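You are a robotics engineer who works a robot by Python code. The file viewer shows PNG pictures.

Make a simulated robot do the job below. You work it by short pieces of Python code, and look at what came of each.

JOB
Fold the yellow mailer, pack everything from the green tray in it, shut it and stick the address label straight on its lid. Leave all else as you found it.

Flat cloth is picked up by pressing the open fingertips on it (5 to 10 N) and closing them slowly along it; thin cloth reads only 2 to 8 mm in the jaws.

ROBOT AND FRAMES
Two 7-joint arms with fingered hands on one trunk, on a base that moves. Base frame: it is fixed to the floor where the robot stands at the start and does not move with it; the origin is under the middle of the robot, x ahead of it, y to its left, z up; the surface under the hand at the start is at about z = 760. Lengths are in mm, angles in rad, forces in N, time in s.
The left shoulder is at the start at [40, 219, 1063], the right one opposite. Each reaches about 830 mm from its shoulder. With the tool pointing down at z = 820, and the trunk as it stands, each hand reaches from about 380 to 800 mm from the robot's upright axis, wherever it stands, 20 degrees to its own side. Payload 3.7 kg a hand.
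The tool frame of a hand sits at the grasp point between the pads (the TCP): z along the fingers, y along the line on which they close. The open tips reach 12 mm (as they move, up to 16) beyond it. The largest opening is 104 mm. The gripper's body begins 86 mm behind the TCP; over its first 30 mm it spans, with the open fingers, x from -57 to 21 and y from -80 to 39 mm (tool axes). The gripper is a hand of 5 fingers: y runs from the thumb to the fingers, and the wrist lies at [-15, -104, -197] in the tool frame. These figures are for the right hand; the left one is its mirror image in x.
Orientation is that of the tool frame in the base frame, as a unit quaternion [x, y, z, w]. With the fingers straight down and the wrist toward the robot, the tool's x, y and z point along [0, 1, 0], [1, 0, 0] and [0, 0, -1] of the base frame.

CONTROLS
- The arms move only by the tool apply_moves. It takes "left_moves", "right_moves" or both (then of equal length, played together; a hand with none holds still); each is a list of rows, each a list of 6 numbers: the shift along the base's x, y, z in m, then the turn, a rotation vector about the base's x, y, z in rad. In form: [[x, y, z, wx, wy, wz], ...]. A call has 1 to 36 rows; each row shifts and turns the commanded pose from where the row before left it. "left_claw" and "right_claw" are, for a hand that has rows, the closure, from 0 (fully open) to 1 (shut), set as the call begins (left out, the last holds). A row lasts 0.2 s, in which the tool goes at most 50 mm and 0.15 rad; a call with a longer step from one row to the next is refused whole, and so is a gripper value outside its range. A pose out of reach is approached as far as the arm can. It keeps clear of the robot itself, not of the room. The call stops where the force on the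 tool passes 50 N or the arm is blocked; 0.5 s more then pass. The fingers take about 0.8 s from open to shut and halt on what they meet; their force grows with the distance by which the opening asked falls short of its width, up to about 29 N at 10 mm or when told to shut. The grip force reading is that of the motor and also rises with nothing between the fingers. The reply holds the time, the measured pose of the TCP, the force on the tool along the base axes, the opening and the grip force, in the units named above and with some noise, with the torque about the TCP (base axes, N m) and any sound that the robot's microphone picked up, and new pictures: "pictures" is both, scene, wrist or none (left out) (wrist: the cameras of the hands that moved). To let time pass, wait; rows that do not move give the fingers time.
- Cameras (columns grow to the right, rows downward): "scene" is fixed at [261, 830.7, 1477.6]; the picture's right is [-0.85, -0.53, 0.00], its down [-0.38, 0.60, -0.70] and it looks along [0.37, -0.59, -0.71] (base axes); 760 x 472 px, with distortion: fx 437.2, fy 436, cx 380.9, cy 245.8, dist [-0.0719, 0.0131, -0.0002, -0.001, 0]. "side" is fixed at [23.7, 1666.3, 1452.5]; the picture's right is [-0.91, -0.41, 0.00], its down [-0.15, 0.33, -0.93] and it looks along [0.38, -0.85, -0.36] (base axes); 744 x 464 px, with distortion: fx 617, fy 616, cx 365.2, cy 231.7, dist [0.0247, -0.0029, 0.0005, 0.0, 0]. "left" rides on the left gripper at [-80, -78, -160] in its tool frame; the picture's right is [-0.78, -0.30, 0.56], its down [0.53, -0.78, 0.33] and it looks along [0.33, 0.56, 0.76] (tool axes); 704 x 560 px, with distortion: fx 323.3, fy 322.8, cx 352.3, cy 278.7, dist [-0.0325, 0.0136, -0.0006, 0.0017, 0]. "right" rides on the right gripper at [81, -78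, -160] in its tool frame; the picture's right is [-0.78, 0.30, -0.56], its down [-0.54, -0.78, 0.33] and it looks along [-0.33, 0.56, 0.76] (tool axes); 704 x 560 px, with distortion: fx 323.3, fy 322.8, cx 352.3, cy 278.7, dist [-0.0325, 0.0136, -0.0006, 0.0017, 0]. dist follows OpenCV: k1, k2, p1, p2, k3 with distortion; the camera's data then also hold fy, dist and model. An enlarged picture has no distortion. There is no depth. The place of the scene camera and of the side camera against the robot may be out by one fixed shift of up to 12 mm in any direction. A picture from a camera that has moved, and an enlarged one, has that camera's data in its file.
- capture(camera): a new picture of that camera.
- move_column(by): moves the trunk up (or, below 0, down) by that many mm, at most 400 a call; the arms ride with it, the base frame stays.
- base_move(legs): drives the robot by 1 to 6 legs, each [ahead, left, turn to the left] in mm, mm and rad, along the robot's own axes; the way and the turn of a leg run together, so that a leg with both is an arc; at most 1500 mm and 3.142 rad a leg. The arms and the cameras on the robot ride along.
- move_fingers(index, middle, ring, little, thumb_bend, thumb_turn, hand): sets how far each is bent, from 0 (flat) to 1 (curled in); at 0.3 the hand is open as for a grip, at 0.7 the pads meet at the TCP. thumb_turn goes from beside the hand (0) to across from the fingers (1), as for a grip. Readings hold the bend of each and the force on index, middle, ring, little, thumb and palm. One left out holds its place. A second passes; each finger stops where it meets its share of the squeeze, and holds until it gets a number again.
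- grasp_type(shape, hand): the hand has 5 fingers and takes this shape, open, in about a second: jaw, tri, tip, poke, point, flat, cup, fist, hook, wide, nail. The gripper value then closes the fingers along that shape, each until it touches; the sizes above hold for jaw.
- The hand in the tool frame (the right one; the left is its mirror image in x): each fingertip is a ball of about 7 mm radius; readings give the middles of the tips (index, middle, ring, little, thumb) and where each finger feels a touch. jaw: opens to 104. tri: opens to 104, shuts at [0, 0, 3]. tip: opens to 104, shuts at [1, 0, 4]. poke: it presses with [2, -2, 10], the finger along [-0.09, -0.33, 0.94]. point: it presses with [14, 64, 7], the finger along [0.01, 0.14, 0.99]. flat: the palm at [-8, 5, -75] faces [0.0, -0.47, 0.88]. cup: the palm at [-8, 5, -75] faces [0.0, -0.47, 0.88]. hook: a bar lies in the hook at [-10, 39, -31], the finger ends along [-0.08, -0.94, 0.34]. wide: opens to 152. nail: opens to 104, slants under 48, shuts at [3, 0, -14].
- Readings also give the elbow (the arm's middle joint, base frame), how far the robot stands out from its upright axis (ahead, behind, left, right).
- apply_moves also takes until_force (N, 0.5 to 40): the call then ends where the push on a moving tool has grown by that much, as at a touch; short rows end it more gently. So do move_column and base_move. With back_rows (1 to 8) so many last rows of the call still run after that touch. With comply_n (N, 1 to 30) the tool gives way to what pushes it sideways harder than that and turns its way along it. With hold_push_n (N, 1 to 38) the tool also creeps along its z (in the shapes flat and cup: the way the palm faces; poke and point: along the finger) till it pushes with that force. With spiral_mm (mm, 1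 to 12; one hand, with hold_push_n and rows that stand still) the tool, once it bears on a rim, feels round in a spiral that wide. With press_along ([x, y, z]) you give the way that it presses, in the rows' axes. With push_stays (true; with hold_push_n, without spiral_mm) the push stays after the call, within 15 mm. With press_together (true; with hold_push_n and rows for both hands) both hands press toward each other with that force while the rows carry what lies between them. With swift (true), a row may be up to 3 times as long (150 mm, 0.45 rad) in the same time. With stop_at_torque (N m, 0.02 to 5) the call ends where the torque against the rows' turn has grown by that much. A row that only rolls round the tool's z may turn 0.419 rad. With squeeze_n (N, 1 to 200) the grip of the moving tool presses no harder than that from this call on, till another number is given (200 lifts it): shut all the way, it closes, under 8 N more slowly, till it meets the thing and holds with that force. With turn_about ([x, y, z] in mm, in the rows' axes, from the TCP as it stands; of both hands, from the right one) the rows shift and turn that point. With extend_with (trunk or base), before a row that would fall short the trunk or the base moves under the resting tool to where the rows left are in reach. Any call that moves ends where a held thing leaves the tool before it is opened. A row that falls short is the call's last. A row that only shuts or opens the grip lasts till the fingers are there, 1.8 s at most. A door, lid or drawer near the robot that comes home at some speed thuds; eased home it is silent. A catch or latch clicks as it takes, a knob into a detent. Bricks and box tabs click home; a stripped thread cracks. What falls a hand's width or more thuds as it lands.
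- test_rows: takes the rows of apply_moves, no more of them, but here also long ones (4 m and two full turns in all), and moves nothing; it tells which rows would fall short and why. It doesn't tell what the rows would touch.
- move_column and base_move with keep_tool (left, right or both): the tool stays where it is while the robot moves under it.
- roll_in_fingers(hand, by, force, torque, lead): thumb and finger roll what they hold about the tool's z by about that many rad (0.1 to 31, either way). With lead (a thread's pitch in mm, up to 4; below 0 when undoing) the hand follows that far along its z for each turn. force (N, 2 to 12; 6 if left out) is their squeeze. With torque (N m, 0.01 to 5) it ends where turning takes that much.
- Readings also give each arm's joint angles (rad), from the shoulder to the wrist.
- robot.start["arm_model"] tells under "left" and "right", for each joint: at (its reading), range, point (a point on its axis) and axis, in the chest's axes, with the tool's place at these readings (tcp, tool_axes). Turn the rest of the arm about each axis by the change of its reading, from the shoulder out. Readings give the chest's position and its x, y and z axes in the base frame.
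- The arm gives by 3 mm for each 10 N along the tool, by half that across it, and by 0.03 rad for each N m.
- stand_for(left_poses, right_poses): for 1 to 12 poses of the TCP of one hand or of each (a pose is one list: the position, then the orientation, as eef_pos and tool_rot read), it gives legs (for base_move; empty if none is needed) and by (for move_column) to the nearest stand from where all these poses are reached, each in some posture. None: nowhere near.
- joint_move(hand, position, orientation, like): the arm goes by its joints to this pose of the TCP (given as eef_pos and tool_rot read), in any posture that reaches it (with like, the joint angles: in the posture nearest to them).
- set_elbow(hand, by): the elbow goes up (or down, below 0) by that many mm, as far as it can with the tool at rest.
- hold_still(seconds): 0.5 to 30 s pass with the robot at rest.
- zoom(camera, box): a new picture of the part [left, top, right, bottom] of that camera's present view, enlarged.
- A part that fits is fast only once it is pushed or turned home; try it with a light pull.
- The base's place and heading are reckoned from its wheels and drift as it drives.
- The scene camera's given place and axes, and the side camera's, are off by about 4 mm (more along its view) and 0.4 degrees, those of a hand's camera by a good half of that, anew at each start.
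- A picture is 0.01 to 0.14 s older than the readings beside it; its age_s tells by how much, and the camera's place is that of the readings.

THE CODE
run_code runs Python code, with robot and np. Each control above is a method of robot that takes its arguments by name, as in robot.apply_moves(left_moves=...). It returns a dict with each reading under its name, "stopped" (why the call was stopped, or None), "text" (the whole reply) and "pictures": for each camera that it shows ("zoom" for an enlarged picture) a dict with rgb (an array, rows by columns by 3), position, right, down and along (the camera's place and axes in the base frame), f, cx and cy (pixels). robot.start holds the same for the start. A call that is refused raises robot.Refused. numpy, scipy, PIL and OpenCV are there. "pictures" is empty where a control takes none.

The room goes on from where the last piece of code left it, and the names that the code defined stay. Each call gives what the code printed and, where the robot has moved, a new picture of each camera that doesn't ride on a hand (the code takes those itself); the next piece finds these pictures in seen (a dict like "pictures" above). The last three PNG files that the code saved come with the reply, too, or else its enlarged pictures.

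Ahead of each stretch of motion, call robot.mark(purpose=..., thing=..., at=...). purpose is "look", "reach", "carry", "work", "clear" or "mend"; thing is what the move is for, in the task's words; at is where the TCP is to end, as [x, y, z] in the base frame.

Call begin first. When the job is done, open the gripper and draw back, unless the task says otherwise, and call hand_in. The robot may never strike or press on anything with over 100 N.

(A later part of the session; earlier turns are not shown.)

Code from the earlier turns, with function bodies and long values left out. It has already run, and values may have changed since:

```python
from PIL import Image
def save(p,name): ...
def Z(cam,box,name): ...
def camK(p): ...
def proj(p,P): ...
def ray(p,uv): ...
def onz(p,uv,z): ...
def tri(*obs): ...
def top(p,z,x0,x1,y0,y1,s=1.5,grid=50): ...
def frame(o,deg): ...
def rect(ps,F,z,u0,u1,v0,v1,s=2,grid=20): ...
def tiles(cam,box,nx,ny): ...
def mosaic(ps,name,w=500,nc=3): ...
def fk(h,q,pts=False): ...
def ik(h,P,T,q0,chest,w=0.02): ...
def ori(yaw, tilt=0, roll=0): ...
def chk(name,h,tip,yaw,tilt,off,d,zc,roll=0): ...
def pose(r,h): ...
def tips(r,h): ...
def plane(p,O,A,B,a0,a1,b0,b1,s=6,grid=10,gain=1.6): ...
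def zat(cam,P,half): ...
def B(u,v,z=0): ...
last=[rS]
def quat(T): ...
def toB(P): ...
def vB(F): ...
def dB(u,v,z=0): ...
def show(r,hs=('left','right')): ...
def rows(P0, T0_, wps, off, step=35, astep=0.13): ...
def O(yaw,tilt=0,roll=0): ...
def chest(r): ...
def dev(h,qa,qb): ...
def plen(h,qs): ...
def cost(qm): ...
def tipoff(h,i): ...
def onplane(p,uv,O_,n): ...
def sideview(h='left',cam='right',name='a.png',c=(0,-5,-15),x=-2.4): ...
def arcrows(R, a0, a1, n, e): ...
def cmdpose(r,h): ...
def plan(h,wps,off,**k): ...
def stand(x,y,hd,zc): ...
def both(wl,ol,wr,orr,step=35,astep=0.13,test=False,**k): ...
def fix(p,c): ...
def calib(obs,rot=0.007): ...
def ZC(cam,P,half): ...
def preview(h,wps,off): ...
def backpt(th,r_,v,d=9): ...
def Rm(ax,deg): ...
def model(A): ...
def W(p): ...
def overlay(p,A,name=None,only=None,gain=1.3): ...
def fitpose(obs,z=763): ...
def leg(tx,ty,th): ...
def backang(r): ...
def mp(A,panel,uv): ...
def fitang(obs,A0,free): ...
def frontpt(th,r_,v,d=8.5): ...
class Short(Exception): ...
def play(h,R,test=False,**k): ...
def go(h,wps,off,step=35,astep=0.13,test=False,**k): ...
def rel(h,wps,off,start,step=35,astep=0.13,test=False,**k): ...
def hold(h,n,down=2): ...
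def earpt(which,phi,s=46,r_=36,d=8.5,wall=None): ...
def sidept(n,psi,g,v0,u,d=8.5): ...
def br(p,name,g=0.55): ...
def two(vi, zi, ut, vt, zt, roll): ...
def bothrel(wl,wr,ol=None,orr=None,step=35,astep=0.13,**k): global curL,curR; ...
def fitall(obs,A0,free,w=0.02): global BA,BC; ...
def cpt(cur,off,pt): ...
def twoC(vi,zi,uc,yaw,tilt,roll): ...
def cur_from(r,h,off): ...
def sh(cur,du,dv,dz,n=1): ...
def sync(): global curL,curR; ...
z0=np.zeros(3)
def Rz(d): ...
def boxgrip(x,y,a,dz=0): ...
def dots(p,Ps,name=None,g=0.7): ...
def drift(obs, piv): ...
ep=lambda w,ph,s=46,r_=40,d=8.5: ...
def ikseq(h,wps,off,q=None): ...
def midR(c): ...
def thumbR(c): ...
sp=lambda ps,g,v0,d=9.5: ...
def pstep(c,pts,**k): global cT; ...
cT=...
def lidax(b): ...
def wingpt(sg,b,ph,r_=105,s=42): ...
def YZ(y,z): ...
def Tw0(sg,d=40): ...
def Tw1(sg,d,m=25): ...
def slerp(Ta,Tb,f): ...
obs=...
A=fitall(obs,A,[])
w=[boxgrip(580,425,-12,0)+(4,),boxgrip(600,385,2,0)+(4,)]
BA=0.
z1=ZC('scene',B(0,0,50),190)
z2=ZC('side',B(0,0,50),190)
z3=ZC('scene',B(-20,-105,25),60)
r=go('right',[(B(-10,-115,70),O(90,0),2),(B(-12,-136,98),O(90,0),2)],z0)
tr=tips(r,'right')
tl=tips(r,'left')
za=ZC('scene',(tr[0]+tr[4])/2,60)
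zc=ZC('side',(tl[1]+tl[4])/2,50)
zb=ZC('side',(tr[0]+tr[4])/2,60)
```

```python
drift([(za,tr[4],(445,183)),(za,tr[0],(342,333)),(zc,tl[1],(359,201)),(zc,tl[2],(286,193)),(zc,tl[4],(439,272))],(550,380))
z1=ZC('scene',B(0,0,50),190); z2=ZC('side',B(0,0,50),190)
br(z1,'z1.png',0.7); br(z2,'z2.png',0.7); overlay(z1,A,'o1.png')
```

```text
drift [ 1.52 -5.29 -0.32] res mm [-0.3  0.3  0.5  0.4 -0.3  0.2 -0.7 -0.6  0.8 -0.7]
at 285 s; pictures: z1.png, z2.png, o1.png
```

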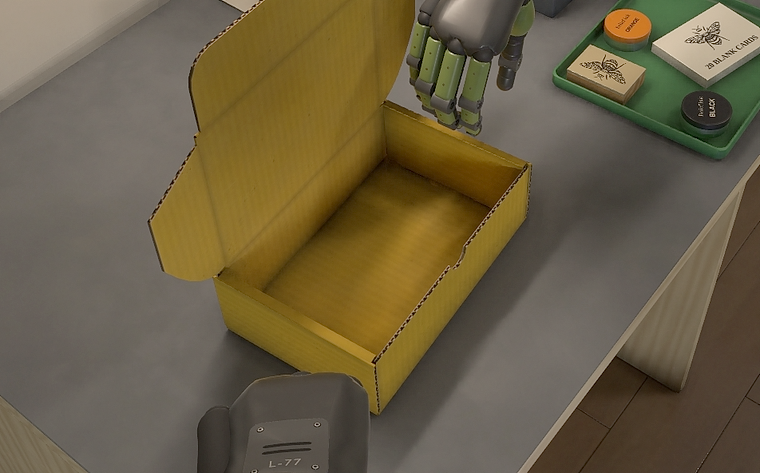

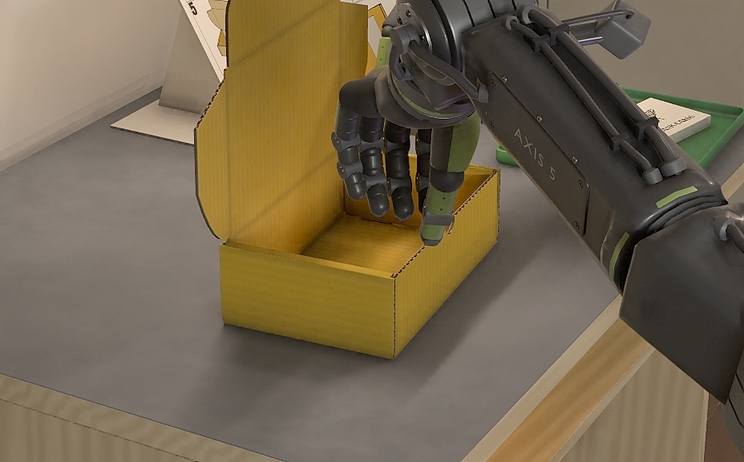

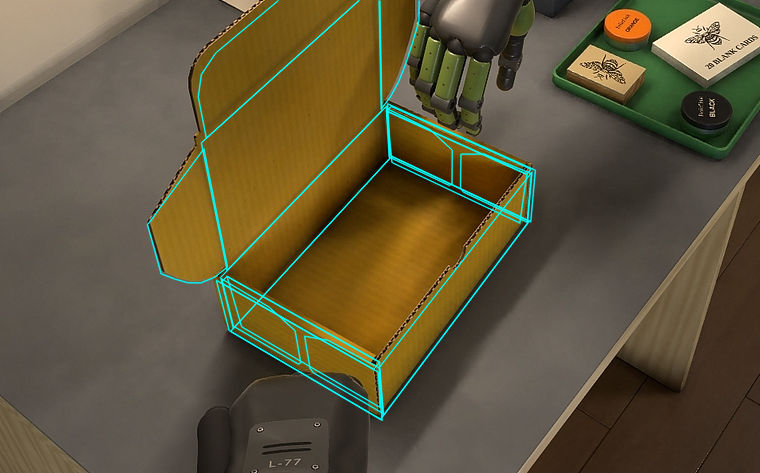

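```python
obs=[(z1,'base',(-75,116),(378,414)),(z1,'base',(75,116),(227,328)),(z1,'outL',(-75,182),(374,364)),(z1,'outL',(75,182),(214,277)),(z1,'outR',(-75,-182),(531,163)),(z1,'base',(-75,-116),(528,216)),
     (z2,'base',(-75,116),(394,358)),(z2,'base',(75,116),(224,323)),(z2,'outL',(-75,182),(393,279)),(z2,'outL',(75,182),(220,245)),(z2,'outR',(-75,-182),(500,169)),(z2,'wingL',(258,162),(195,129)),(z1,'wingL',(258,162),(148,222)),(z1,'wingL',(204,162),(163,271))]
A=fitall(obs,A,['lid'])
robot.mark(purpose='work',thing='top of the right side wall',at=[float(x) for x in B(-10,-140,82)])
r=go('right',[(B(1,-110,86),O(90,0),2),(B(1,-110,70),O(90,0),4)],np.array([-10.5,29.6,3.7]),until_force=14); print(r.get('right_touch'))
z2=ZC('side',B(0,-105,20),50); br(z2,'z2.png',0.5)
```

```text
BC [605.  382.2 760. ] BA 0.5 moved uv 5.0 -2.8 turn 0.5
{'back': 90, 'lid': 3.6, 'front': 90, 'efL': 90, 'ebL': 90, 'outL': 90, 'topL': 90, 'inL': 90, 'efR': 90, 'ebR': 90, 'outR': 90, 'topR': 90, 'inR': 90} res [ 1.  1. -1. -1.  2.  1. -0. -1. -0.  1. -1. -1.  0.  1. -2. -1.  2.  1.
 -0.  0.  0.  1.  1. -0.  1. -0. -2. -1.]
t 287.7 stopped: stopped in row 6 (right hand): the force on the tool changed by as much as was asked; the commanded pose now lies on the row's line, as far along as the tool got
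  right tcpB [  -6.7 -138.4   84.4] F(uvz) [-0.  -1.   3.2] ff [3.9, 0.1, 0.0, 0.0, 0.1, 0.1] q [ 1.36  0.52 -1.44  1.03  2.02 -1.22 -1.22] elb [ 348.   19. 1068.]
     tipsB [[-13.0, -107.7, 79.3], [4.5, -107.0, 81.2], [20.1, -108.0, 84.2], [35.3, -105.5, 96.1], [-6.7, -170.4, 81.5]]
  # right joints allow a turn about the tool's z of: [3.84, -0.698]
  # stopped in row 6 (right hand): the force on the tool changed by as much as was asked; the commanded pose now lies on the row's line, as far along as the tool got
[[9.8, 33.9, 11.8], None, None, None, None]
at 288 s; pictures: scene, side, z2.png
```

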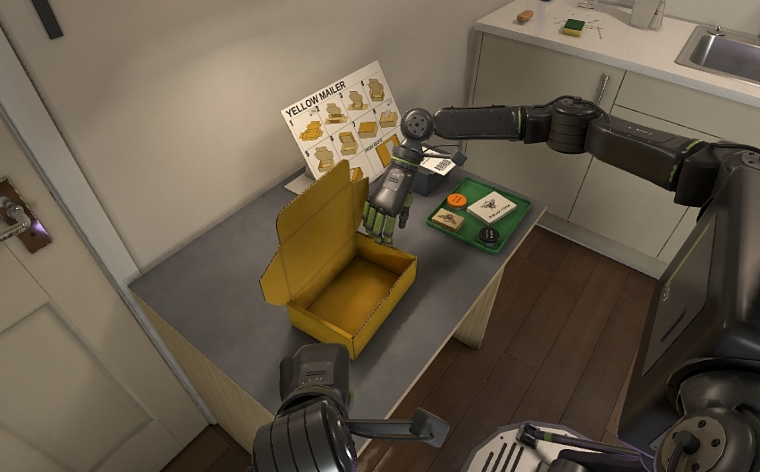

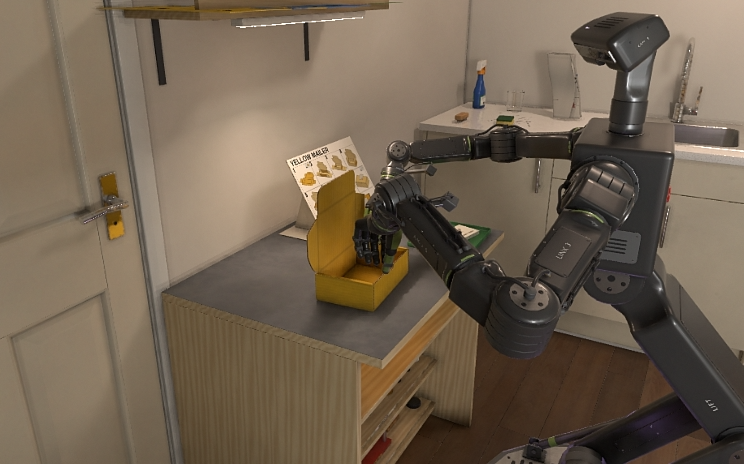

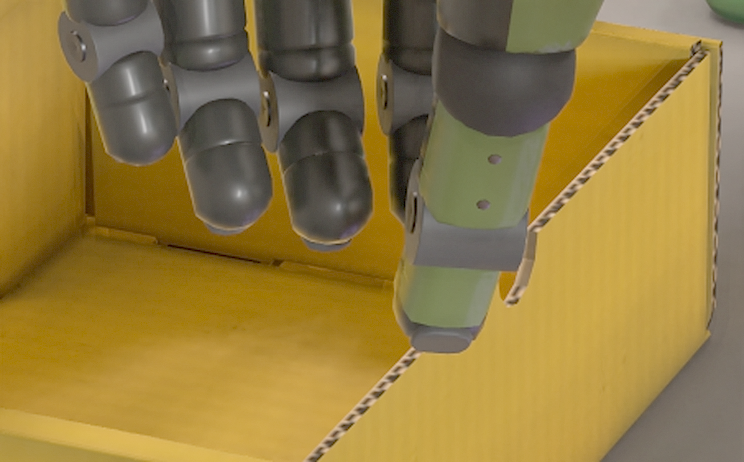

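```python
r=robot.apply_moves(right_moves=[[0,-0.002,-0.002,0,0,0],[0,0,-0.002,0,0,0]]+[[0]*6]*5,hold_push_n=22,press_along=[0,0,-1],push_stays=True); show(r,('right',)); print(r.get('right_touch'))
z2=ZC('side',B(0,-105,20),50); br(z2,'z2.png',0.5)
z1=ZC('scene',B(0,-105,35),60); br(z1,'z1.png',0.5)
```

```text
t 289.4 stopped: None
  right tcpB [  -7.1 -137.7   81.1] F(uvz) [-0.8 -1.5 20.7] ff [16.8, 4.6, 0.0, 0.0, 0.0, 0.1] q [ 1.34  0.52 -1.43  1.02  2.02 -1.21 -1.25] elb [ 345.   15. 1065.]
     tipsB [[-12.8, -106.1, 78.5], [4.3, -107.6, 78.0], [19.8, -107.3, 81.7], [34.9, -105.1, 93.8], [-7.1, -169.6, 77.5]]
  # right joints allow a turn about the tool's z of: [3.665, -0.524]
[[9.7, 32.5, 12.7], [-7.4, 30.2, 12.0], None, None, None]
at 289 s; pictures: scene, side, z2.png, z1.png
```

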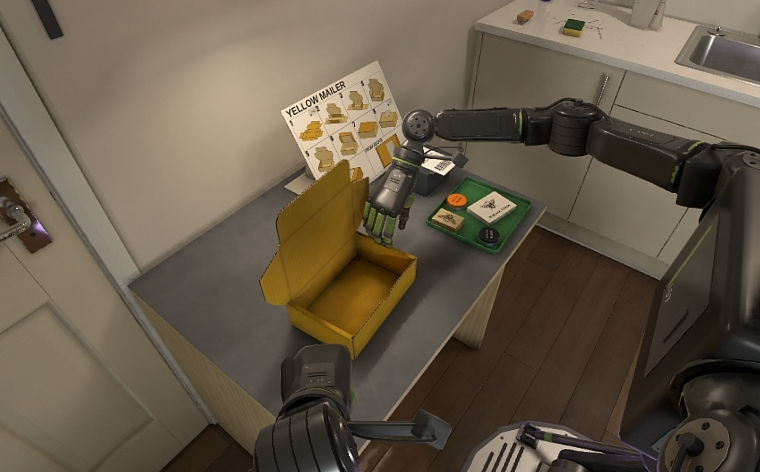

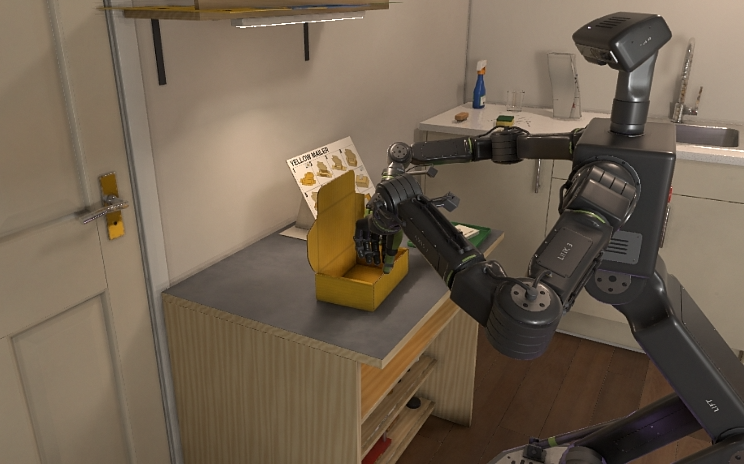

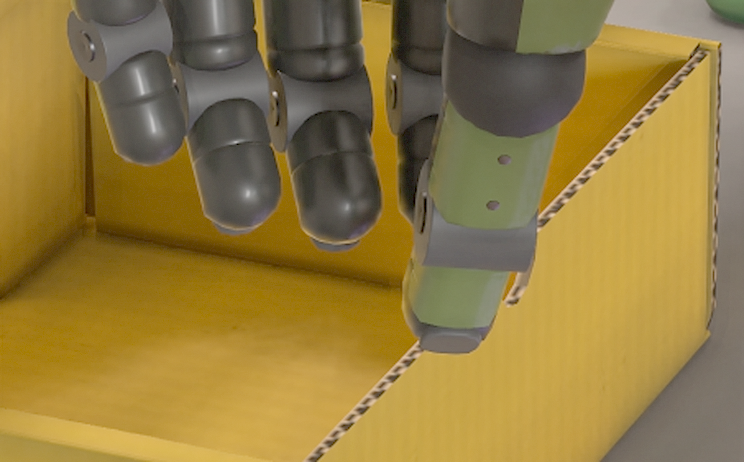

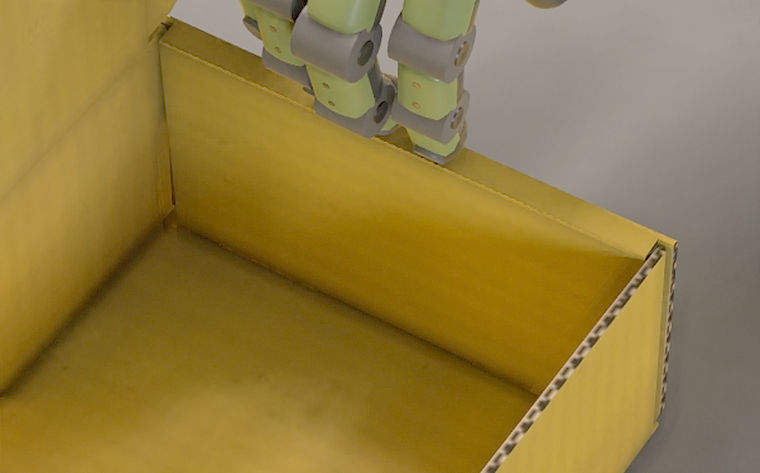

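```python
zs=ZC('scene',np.array([500,15,780.]),110); br(zs,'a.png',0.8)
zd=ZC('side',np.array([500,15,780.]),110); br(zd,'b.png',0.8)
zl=robot.capture(camera='left')['pictures']['left']; br(zl,'c.png',0.7)
```

```text
at 289 s; pictures: a.png, b.png, c.png
```

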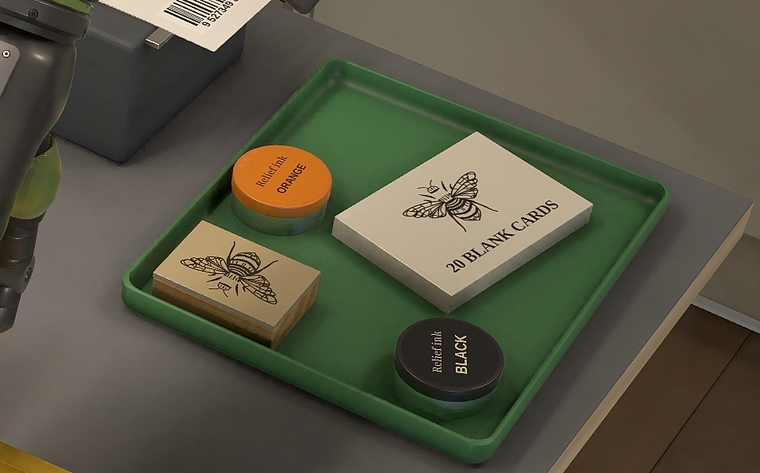

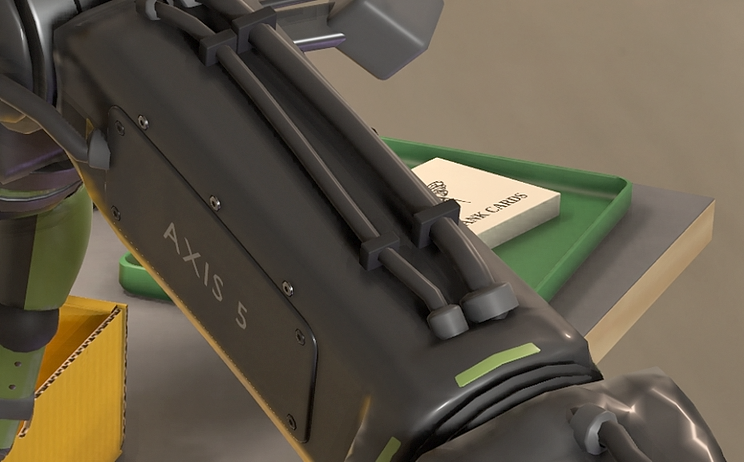

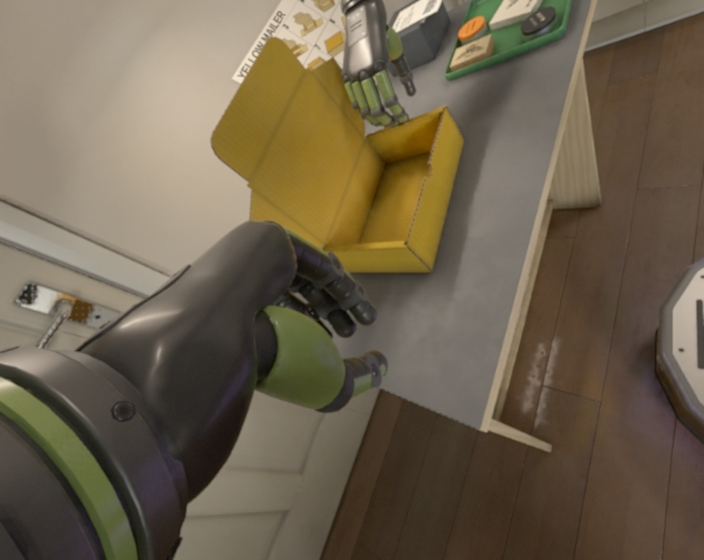

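```python
def height(p,tp,bt,z0_=763):
    b=onz(p,bt,z0_); zs_=np.arange(z0_,z0_+90,0.25); e=[np.linalg.norm(proj(p,np.array([b[0],b[1],z]))-tp) for z in zs_]; return zs_[int(np.argmin(e))],round(min(e),1)
print('cards',height(zs,(450,296),(449,314)),height(zs,(593,204),(589,222)),height(zs,(334,217),(333,235)))
print('stamp',height(zs,(321,272),(315,300)))
print('tri cards',tri((zs,(593,204)),(zd,(560,193))),tri((zs,(477,131)),(zd,(436,158))))
print('tray corner',tri((zs,(668,190)),(zd,(632,183))))
ims=[top(zs,z,380,630,-110,140,2.2) for z in (777,786)]
Image.fromarray((255*(np.hstack(ims)/255.)**0.7).astype(np.uint8)).save('a.png')
for nm,z,pts in [('cards',777,[(450,296),(334,217),(477,131),(593,204)]),('stamp',786,[(205,220),(321,272),(273,327),(153,272)]),('orange',787,[(282,177),(231,177),(333,177)]),('black',787,[(450,355),(395,355),(505,355)]),('tray',778,[(124,284),(333,60),(668,192),(487,447)])]:
    Q=np.array([onz(zs,q,z) for q in pts]); print(nm,Q[:,:2].round(1).tolist(),'mean',Q.mean(0).round(1),'sides',np.linalg.norm(Q-np.roll(Q,-1,0),axis=1).round(1))
```

```text
cards (np.float64(773.75), np.float64(3.4)) (np.float64(774.25), np.float64(1.4)) (np.float64(774.0), np.float64(2.5))
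stamp (np.float64(780.75), np.float64(0.7))
tri cards (array([428.28010874, -65.71681148, 778.14577034]), [1.0, 1.0]) (array([497.74538721, -90.71168844, 776.79595739]), [1.3, 1.3])
tray corner (array([400.96855104, -97.88613059, 776.35961859]), [0.5, 0.5])
cards [[460.5, 31.1], [529.3, 8.3], [496.5, -90.9], [427.6, -67.6]] mean [478.5 -29.8 777. ] sides [ 72.6 104.5  72.7 104.1]
stamp [[576.7, 53.4], [514.7, 57.7], [517.4, 103.3], [580.3, 99.3]] mean [547.3  78.4 786. ] sides [62.1 45.6 63.1 46.1]
orange [[559.2, 6.0], [580.1, 19.2], [538.4, -7.2]] mean [559.2   6.  787. ] sides [24.6 49.3 24.6]
black [[442.7, 78.7], [463.3, 91.8], [422.0, 65.6]] mean [442.7  78.7 787. ] sides [24.4 48.9 24.4]
tray [[591.4, 105.6], [581.7, -105.2], [399.7, -94.5], [409.2, 114.2]] mean [495.5   5.  778. ] sides [211.1 182.3 209.  182.4]
at 289 s; pictures: a.png
```

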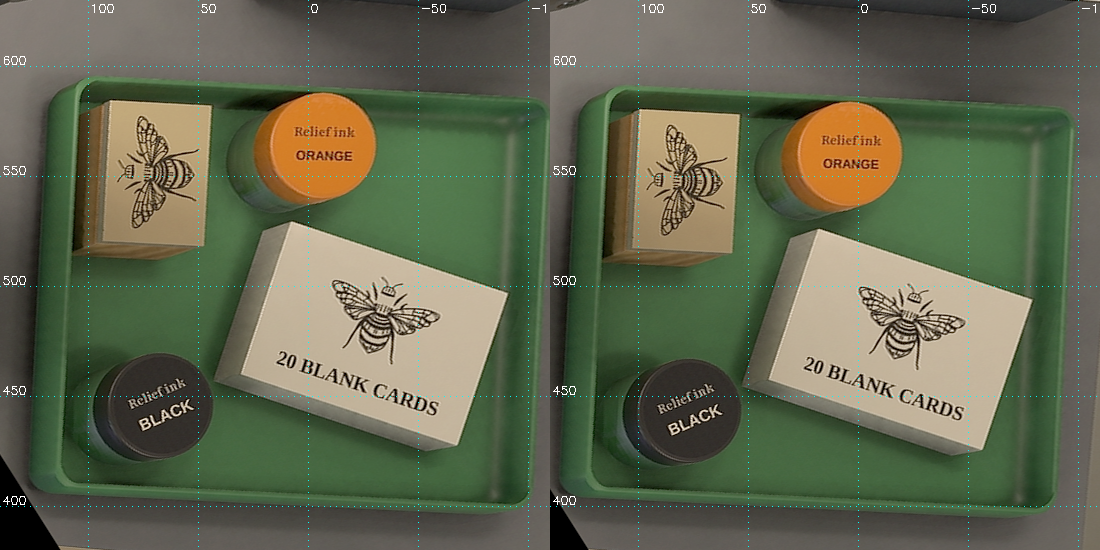

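```python
robot.mark(purpose='reach',thing='black ink tin',at=[444,72,786])
r=go('right',[(B(-10,-140,110),O(90,0),2),(np.array([500,150,885.]),ori(88,0),4),(np.array([446,85,850.]),ori(88,0),3)],z0)
r=robot.grasp_type(shape='tri',hand='right'); show(r,('right',)); print(r['right_fingertips'])
pr=robot.capture(camera='right')['pictures']['right']; br(pr,'r.png',0.7)
zp=ZC('scene',np.array([660,-40,825.]),90); br(zp,'a.png',0.9)
zq=ZC('side',np.array([660,-40,825.]),90); br(zq,'b.png',0.9)
```

```text
t 291.8 stopped: None
  right tcpB [-162.1 -301.    82.7] F(uvz) [-0.1  0.4 -0.6] ff [0.1, 0.0, 0.1, 0.0, 0.0, 0.0] q [ 1.22  1.22 -1.39  1.68  2.04 -1.18 -1.26] elb [ 189. -132. 1084.]
     tipsB [[-166.9, -269.3, 78.9], [-149.8, -271.4, 78.2], [-134.3, -271.4, 81.6], [-118.9, -269.3, 93.4], [-163.1, -333.0, 80.4]]
  # right joints allow a turn about the tool's z of: [3.491, -2.269]
t 292.7 stopped: None
  right tcpB [-162.  -301.1   82.9] F(uvz) [-0.2  0.1 -0.4] ff [0.1, 0.1, 0.1, 0.0, 0.1, 0.0] q [ 1.22  1.21 -1.39  1.68  2.04 -1.18 -1.26] elb [ 190. -133. 1086.]
     tipsB [[-169.4, -242.0, 79.0], [-150.9, -244.3, 78.0], [-136.4, -308.7, 136.6], [-124.5, -310.4, 139.8], [-164.2, -359.4, 81.0]]
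[[9.4, 58.8, 3.4], [-9.2, 57.2, 4.2], [-25.3, -7.3, -53.9], [-37.3, -8.6, -57.2], [0.1, -58.3, 2.5]]
at 293 s; pictures: scene, side, r.png, a.png, b.png
```

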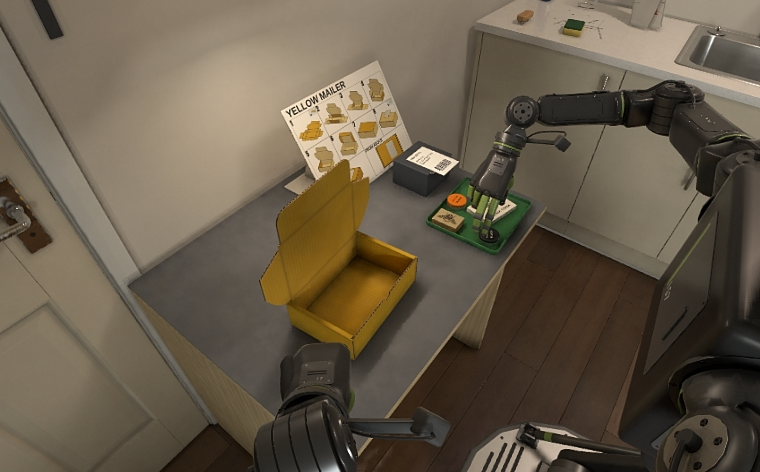

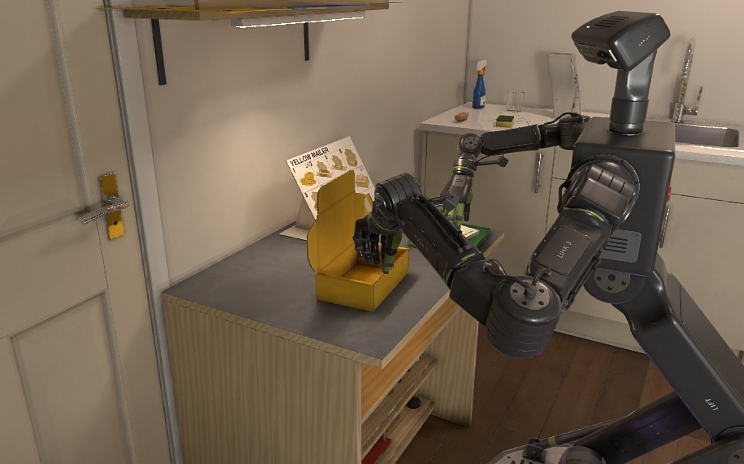

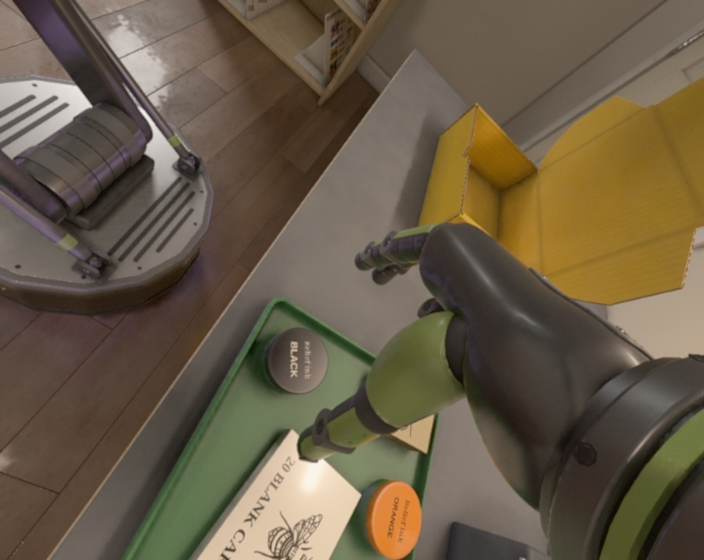

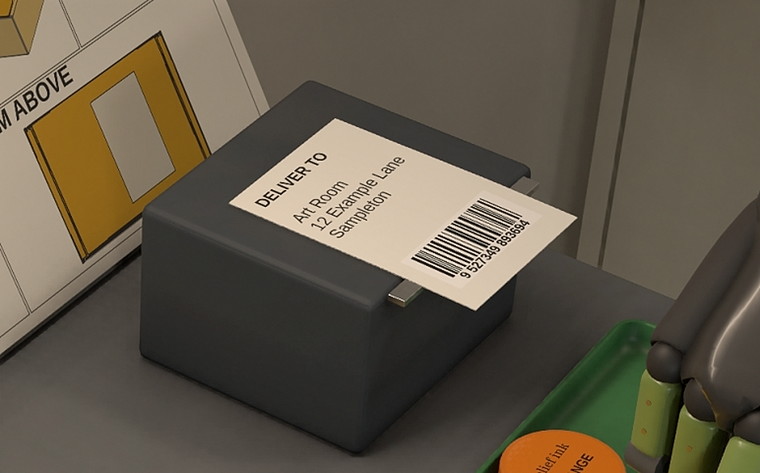

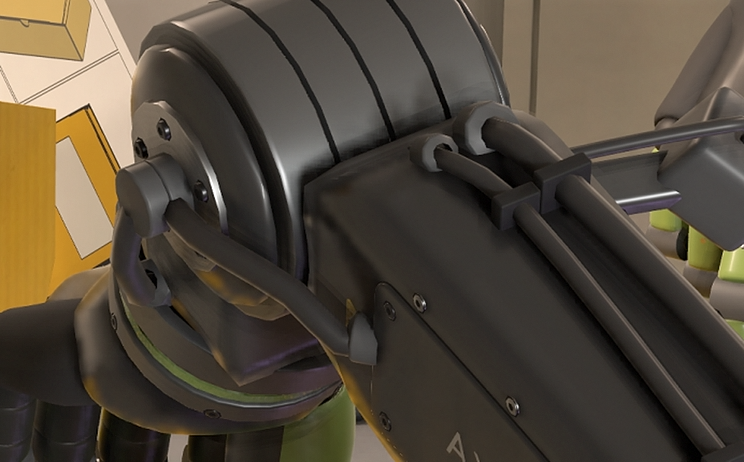

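```python
zt=robot.zoom(camera='right',box=[230,280,370,410])['pictures']['zoom']; br(zt,'a.png',0.7)
zu=robot.zoom(camera='right',box=[340,400,560,560])['pictures']['zoom']; br(zu,'b.png',0.7)
print('printer h',height(zp,(142,212),(141,355),760),height(zp,(372,308),(357,452),760))
for z in (826,830,834):
    Q=np.array([onz(zp,q,z) for q in [(229,203),(336,119),(577,217),(476,311)]]); print(z,Q[:,:2].round(1).tolist(),np.linalg.norm(Q-np.roll(Q,-1,0),axis=1).round(1))
print('black',tri((zs,(450,355)),(pr,(299,361))),'orange',tri((zs,(282,177)),(pr,(396,520))),'cards',tri((zs,(450,296)),(pr,(291,430))),tri((zs,(334,217)),(pr,(362,493))),'stamp',tri((zs,(205,220)),(pr,(426,453))))
```

```text
printer h (np.float64(829.75), np.float64(2.6)) (np.float64(829.75), np.float64(1.4))
826 [[726.5, -28.6], [719.5, -104.5], [605.7, -93.8], [611.5, -16.9]] [ 76.2 114.4  77.1 115.6]
830 [[723.7, -23.4], [716.8, -98.8], [603.6, -88.2], [609.4, -11.8]] [ 75.7 113.7  76.7 114.9]
834 [[720.9, -18.3], [714.0, -93.2], [601.5, -82.6], [607.3, -6.7]] [ 75.2 113.   76.2 114.2]
black (array([444.01894784,  72.812316  , 781.45740019]), [0.1, 0.1]) orange (array([561.66534767,  -1.29630071, 780.48713378]), [0.3, 0.3]) cards (array([460.33156734,  29.06366268, 774.81883871]), [0.7, 0.7]) (array([529.24480714,   7.82828719, 776.34395881]), [0.3, 0.3]) stamp (array([577.88731378,  50.44701313, 783.35836936]), [0.0, 0.0])
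at 293 s; pictures: a.png, b.png
```

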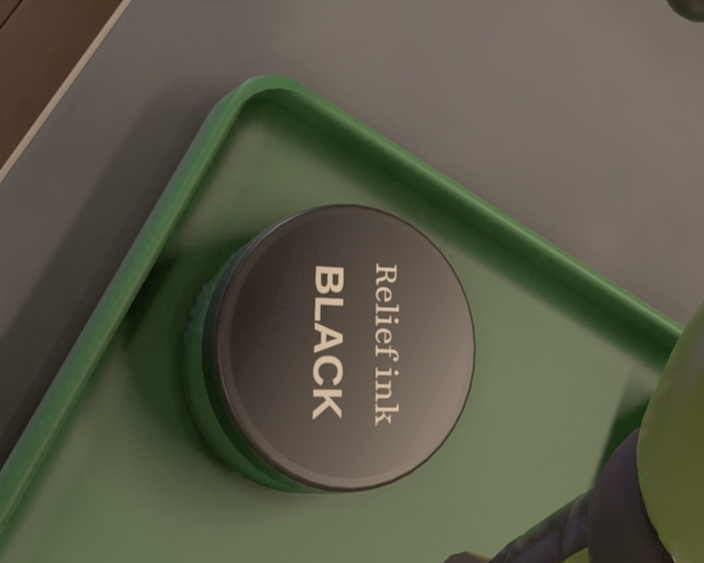

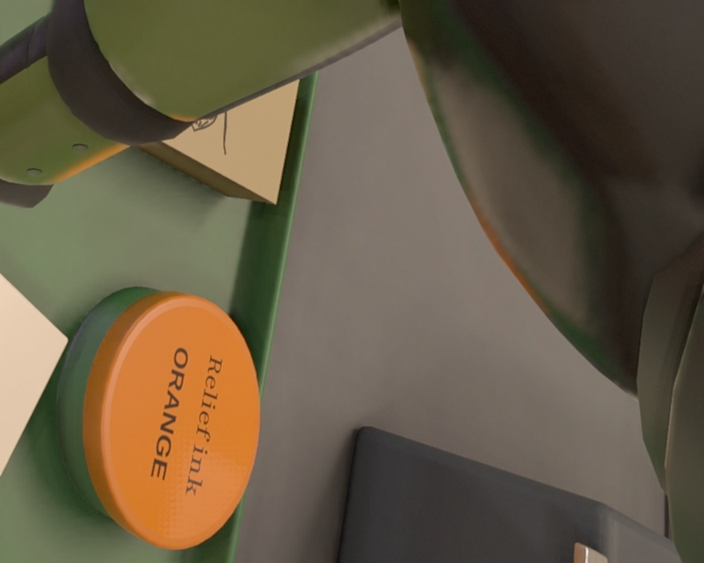

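```python
print('rim',[onz(zt,q,776).round(1).tolist() for q in [(310,105),(660,340),(235,125),(60,425)]],'tin',[onz(zt,q,781).round(1).tolist() for q in [(348,345),(425,240),(240,270)]])
def cl(op): return float(np.clip(1-op/104.,0,1))
oT=ori(88,0)
r=go('right',[(np.array([444,67,803.]),oT,3)],z0,right_claw=0.49); print(r['right_fingertips'],tips(r,'right').round(1).tolist())
tr=tips(r,'right'); P,T=pose(r,'right'); fy=(tr[0][1]+tr[1][1])/2; fx=(tr[0][0]+tr[1][0])/2
d=np.array([444.5-fx,101.3-fy,0]); print(d)
r=go('right',[(P+d+[0,0,-10],oT,1),(np.array([P[0]+d[0],P[1]+d[1],777.5]),oT,3)],z0,until_force=6); print(tips(r,'right').round(1).tolist())
r=robot.apply_moves(right_moves=[[0]*6]*2,right_claw=1.0,squeeze_n=10); show(r,('right',)); print(r['right_grip_width'],r['right_fingertips'],r.get('right_touch'))
zs2=ZC('scene',np.array([460,60,785.]),70); br(zs2,'a.png',0.8)
```

```text
rim [[421.3, 110.9, 776.0], [506.7, 103.9, 776.0], [410.6, 100.5, 776.0], [406.8, 44.1, 776.0]] tin [[443.6, 73.3, 781.0], [449.9, 96.6, 781.0], [421.0, 76.4, 781.0]]
t 294.5 stopped: None
  right tcpB [-163.  -313.6   44.3] F(uvz) [ 0.1 -1.1  0.3] ff [0.0, 0.0, 0.0, 0.0, 0.0, 0.0] q [ 1.17  1.22 -1.46  1.62  2.07 -1.1  -1.37] elb [ 188. -133. 1078.]
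     tipsB [[-170.6, -280.2, 40.8], [-152.7, -279.5, 40.2], [-138.7, -321.8, 99.8], [-126.4, -323.7, 106.9], [-163.8, -347.9, 41.3]]
  # right joints allow a turn about the tool's z of: [3.491, -2.269]
[[9.0, 33.0, 3.5], [-8.9, 34.5, 4.1], [-24.8, -7.2, -55.5], [-37.2, -8.6, -62.5], [-0.7, -34.3, 3.0]] [[436.8, 100.5, 800.8], [454.8, 101.4, 800.2], [469.1, 59.2, 859.8], [481.5, 57.3, 866.9], [444.2, 32.9, 801.3]]
[-1.30479411  0.3679315   0.        ]
t 295.9 stopped: None
  right tcpB [-165.6 -313.    20. ] F(uvz) [ 0.1 -0.7  3.6] ff [0.0, 3.5, 0.1, 0.0, 0.0, 0.0] q [ 1.12  1.2  -1.46  1.59  2.07 -1.06 -1.41] elb [ 188. -130. 1068.]
     tipsB [[-173.1, -279.6, 16.5], [-154.9, -281.1, 15.5], [-141.4, -321.4, 75.6], [-129.1, -323.3, 82.6], [-166.4, -347.2, 16.9]]
  # right joints allow a turn about the tool's z of: [0.698, -2.269]
[[434.3, 101.1, 776.5], [452.6, 99.8, 775.5], [466.4, 59.6, 835.6], [478.7, 57.7, 842.6], [441.6, 33.5, 776.9]]
t 297.0 stopped: None
  right tcpB [-165.6 -312.8   17.8] F(uvz) [ 0.   0.5 -0.3] ff [4.2, 4.0, 0.0, 0.0, 7.8, 0.1] q [ 1.12  1.19 -1.47  1.59  2.07 -1.06 -1.41] elb [ 194. -130. 1067.]
     tipsB [[-172.5, -283.9, 12.4], [-155.8, -285.9, 13.6], [-141.4, -320.8, 76.6], [-131.0, -322.1, 81.3], [-166.5, -341.0, 14.7]]
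  # right joints allow a turn about the tool's z of: [0.698, -2.269]
40.4 [[8.1, 28.5, 5.4], [-8.7, 27.2, 4.2], [-24.7, -7.0, -58.8], [-35.1, -7.9, -63.4], [-0.3, -28.3, 3.1]] [[7.2, 23.0, 2.3], [-7.3, 21.7, 3.5], None, None, [-0.1, -23.3, 1.6]]
at 297 s; pictures: scene, side, a.png
```

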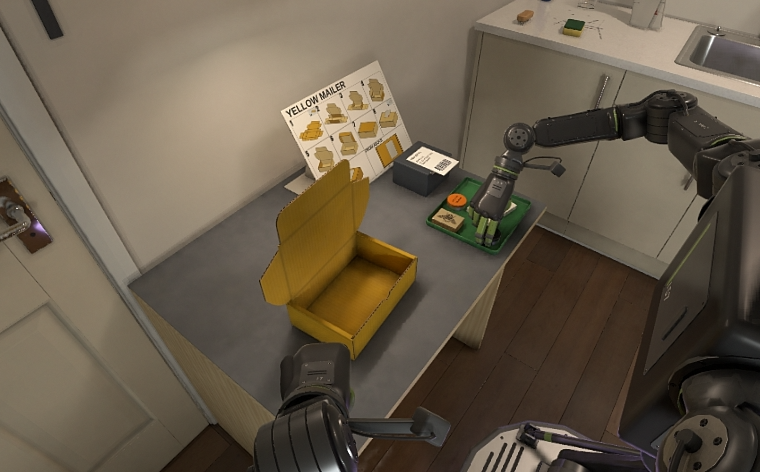

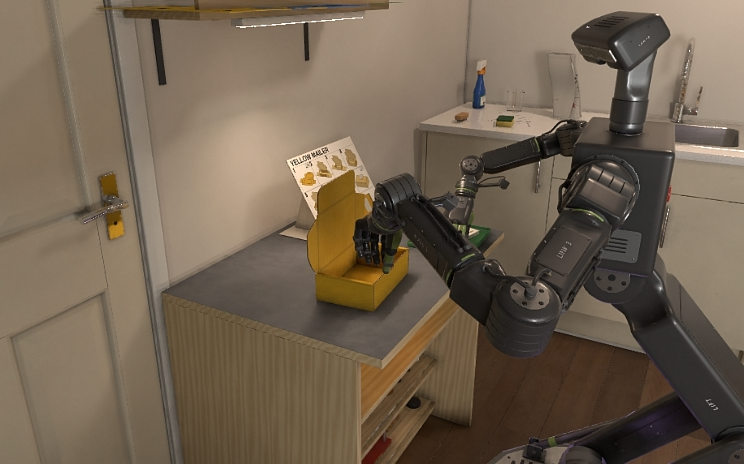

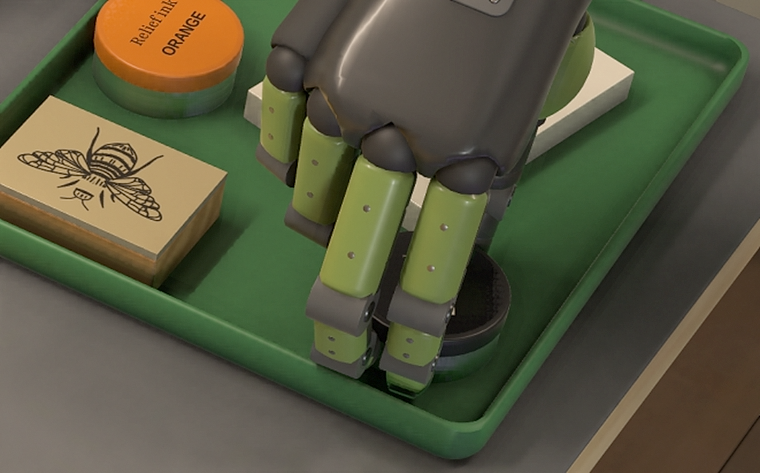

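```python
ps=robot.capture(camera='scene')['pictures']['scene']; br(ps,'s.png',1.2)
pd=robot.capture(camera='side')['pictures']['side']; br(pd,'d.png',1.2)
```

```text
at 297 s; pictures: s.png, d.png
```

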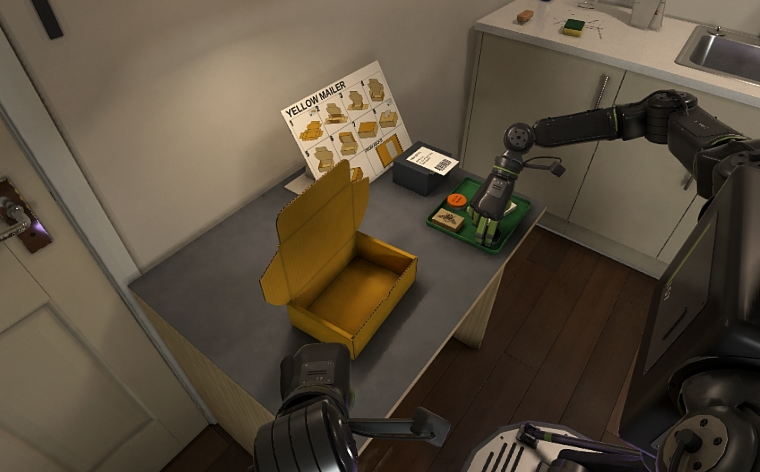

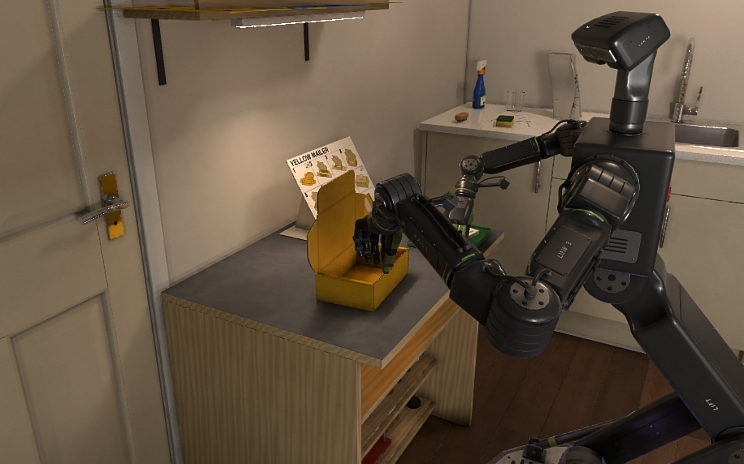

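```python
z1=ZC('scene',B(0,-20,30),90); br(z1,'a.png',0.7)
z2=Z('scene',[275,55,420,200],'b.png')
z3=ZC('side',B(0,-60,40),50); br(z3,'c.png',0.7)
```

```text
at 297 s; pictures: a.png, b.png, c.png
```

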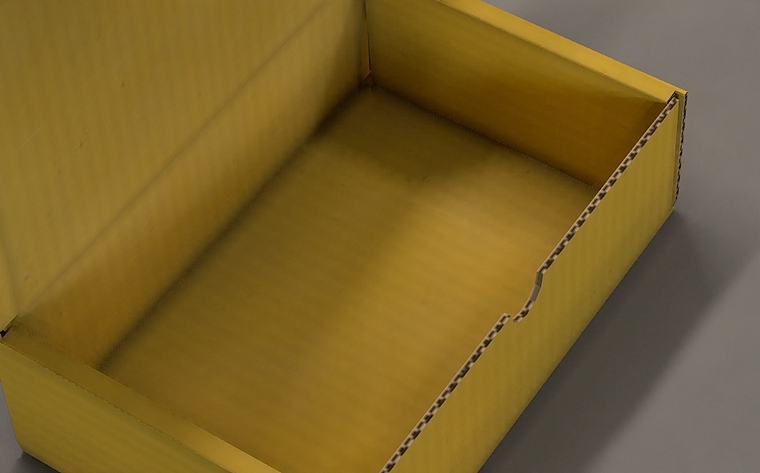

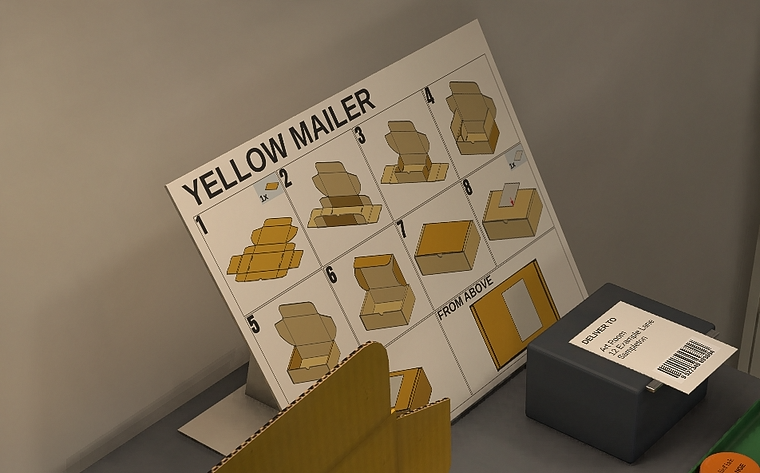

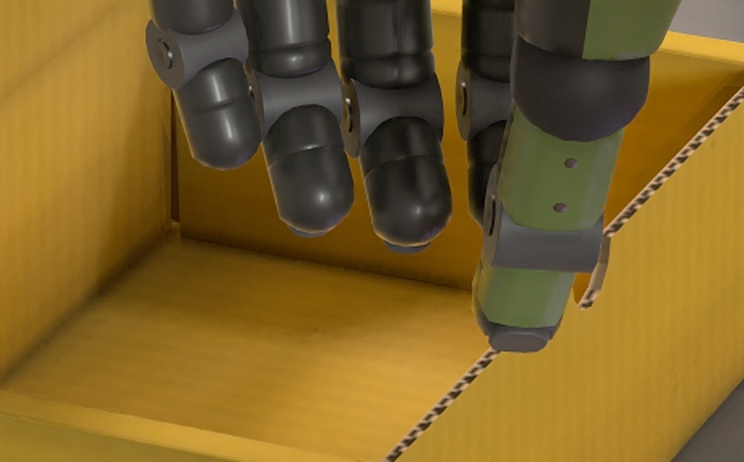

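```python
tgt=B(-36,-50,17)
robot.mark(purpose='carry',thing='black tin from the green tray',at=[float(x) for x in tgt])
P0,_=pose(last[0],'right')
wps=[(P0+[0,0,28],oT,2),(P0+[18,35,66],oT),(np.array([510,190,866.]),oT),(B(-42,-85,108),oT),(B(-36,-55,92),oT),(B(-36,-50,60),oT),(B(-36,-50,35),oT),(B(-36,-50,23),oT)]
ikseq('right',wps,np.zeros(3))
r=go('right',wps,np.zeros(3),pictures='wrist'); br(r['pictures']['right'],'a.png',0.7)
print(r['right_grip_width'])
```

```text
ik [-166. -313.   46.] [ 1.16  1.21 -1.45  1.62  2.07 -1.1  -1.36] 0 0.0
  ik [-147. -278.   84.] [ 1.25  1.15 -1.43  1.66  2.03 -1.14 -1.21] 0 0.0
  ik [ -97. -191.  106.] [ 1.35  0.89 -1.45  1.56  1.97 -1.13 -1.02] 0 0.0
  ik [-42. -85. 108.] [ 1.39  0.54 -1.48  1.29  1.93 -1.1  -0.93] 0 0.0
  ik [-36. -55.  92.] [ 1.37  0.46 -1.49  1.23  1.91 -1.07 -0.92] 0 0.0
  ik [-36. -50.  60.] [ 1.32  0.43 -1.5   1.19  1.89 -1.03 -0.96] 0 0.0
  ik [-36. -50.  35.] [ 1.28  0.41 -1.51  1.15  1.89 -1.   -1.  ] 0 0.0
  ik [-36. -50.  23.] [ 1.26  0.4  -1.51  1.13  1.89 -0.99 -1.02] 0 0.0
t 301.0 stopped: None
  right tcpB [-36.3 -49.1  23.6] F(uvz) [ 0.2  0.1 -0.5] ff [5.3, 4.8, 0.0, 0.0, 9.7, 0.0] q [ 1.26  0.42 -1.51  1.16  1.87 -0.98 -1.  ] elb [ 353.   47. 1035.]
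     tipsB [[-44.5, -21.5, 19.5], [-25.7, -23.8, 19.5], [-11.4, -55.3, 89.8], [0.1, -56.2, 94.1], [-37.5, -77.4, 20.5]]
  # right joints allow a turn about the tool's z of: [3.491, -0.698]
39.0
at 301 s; pictures: scene, side, a.png
```

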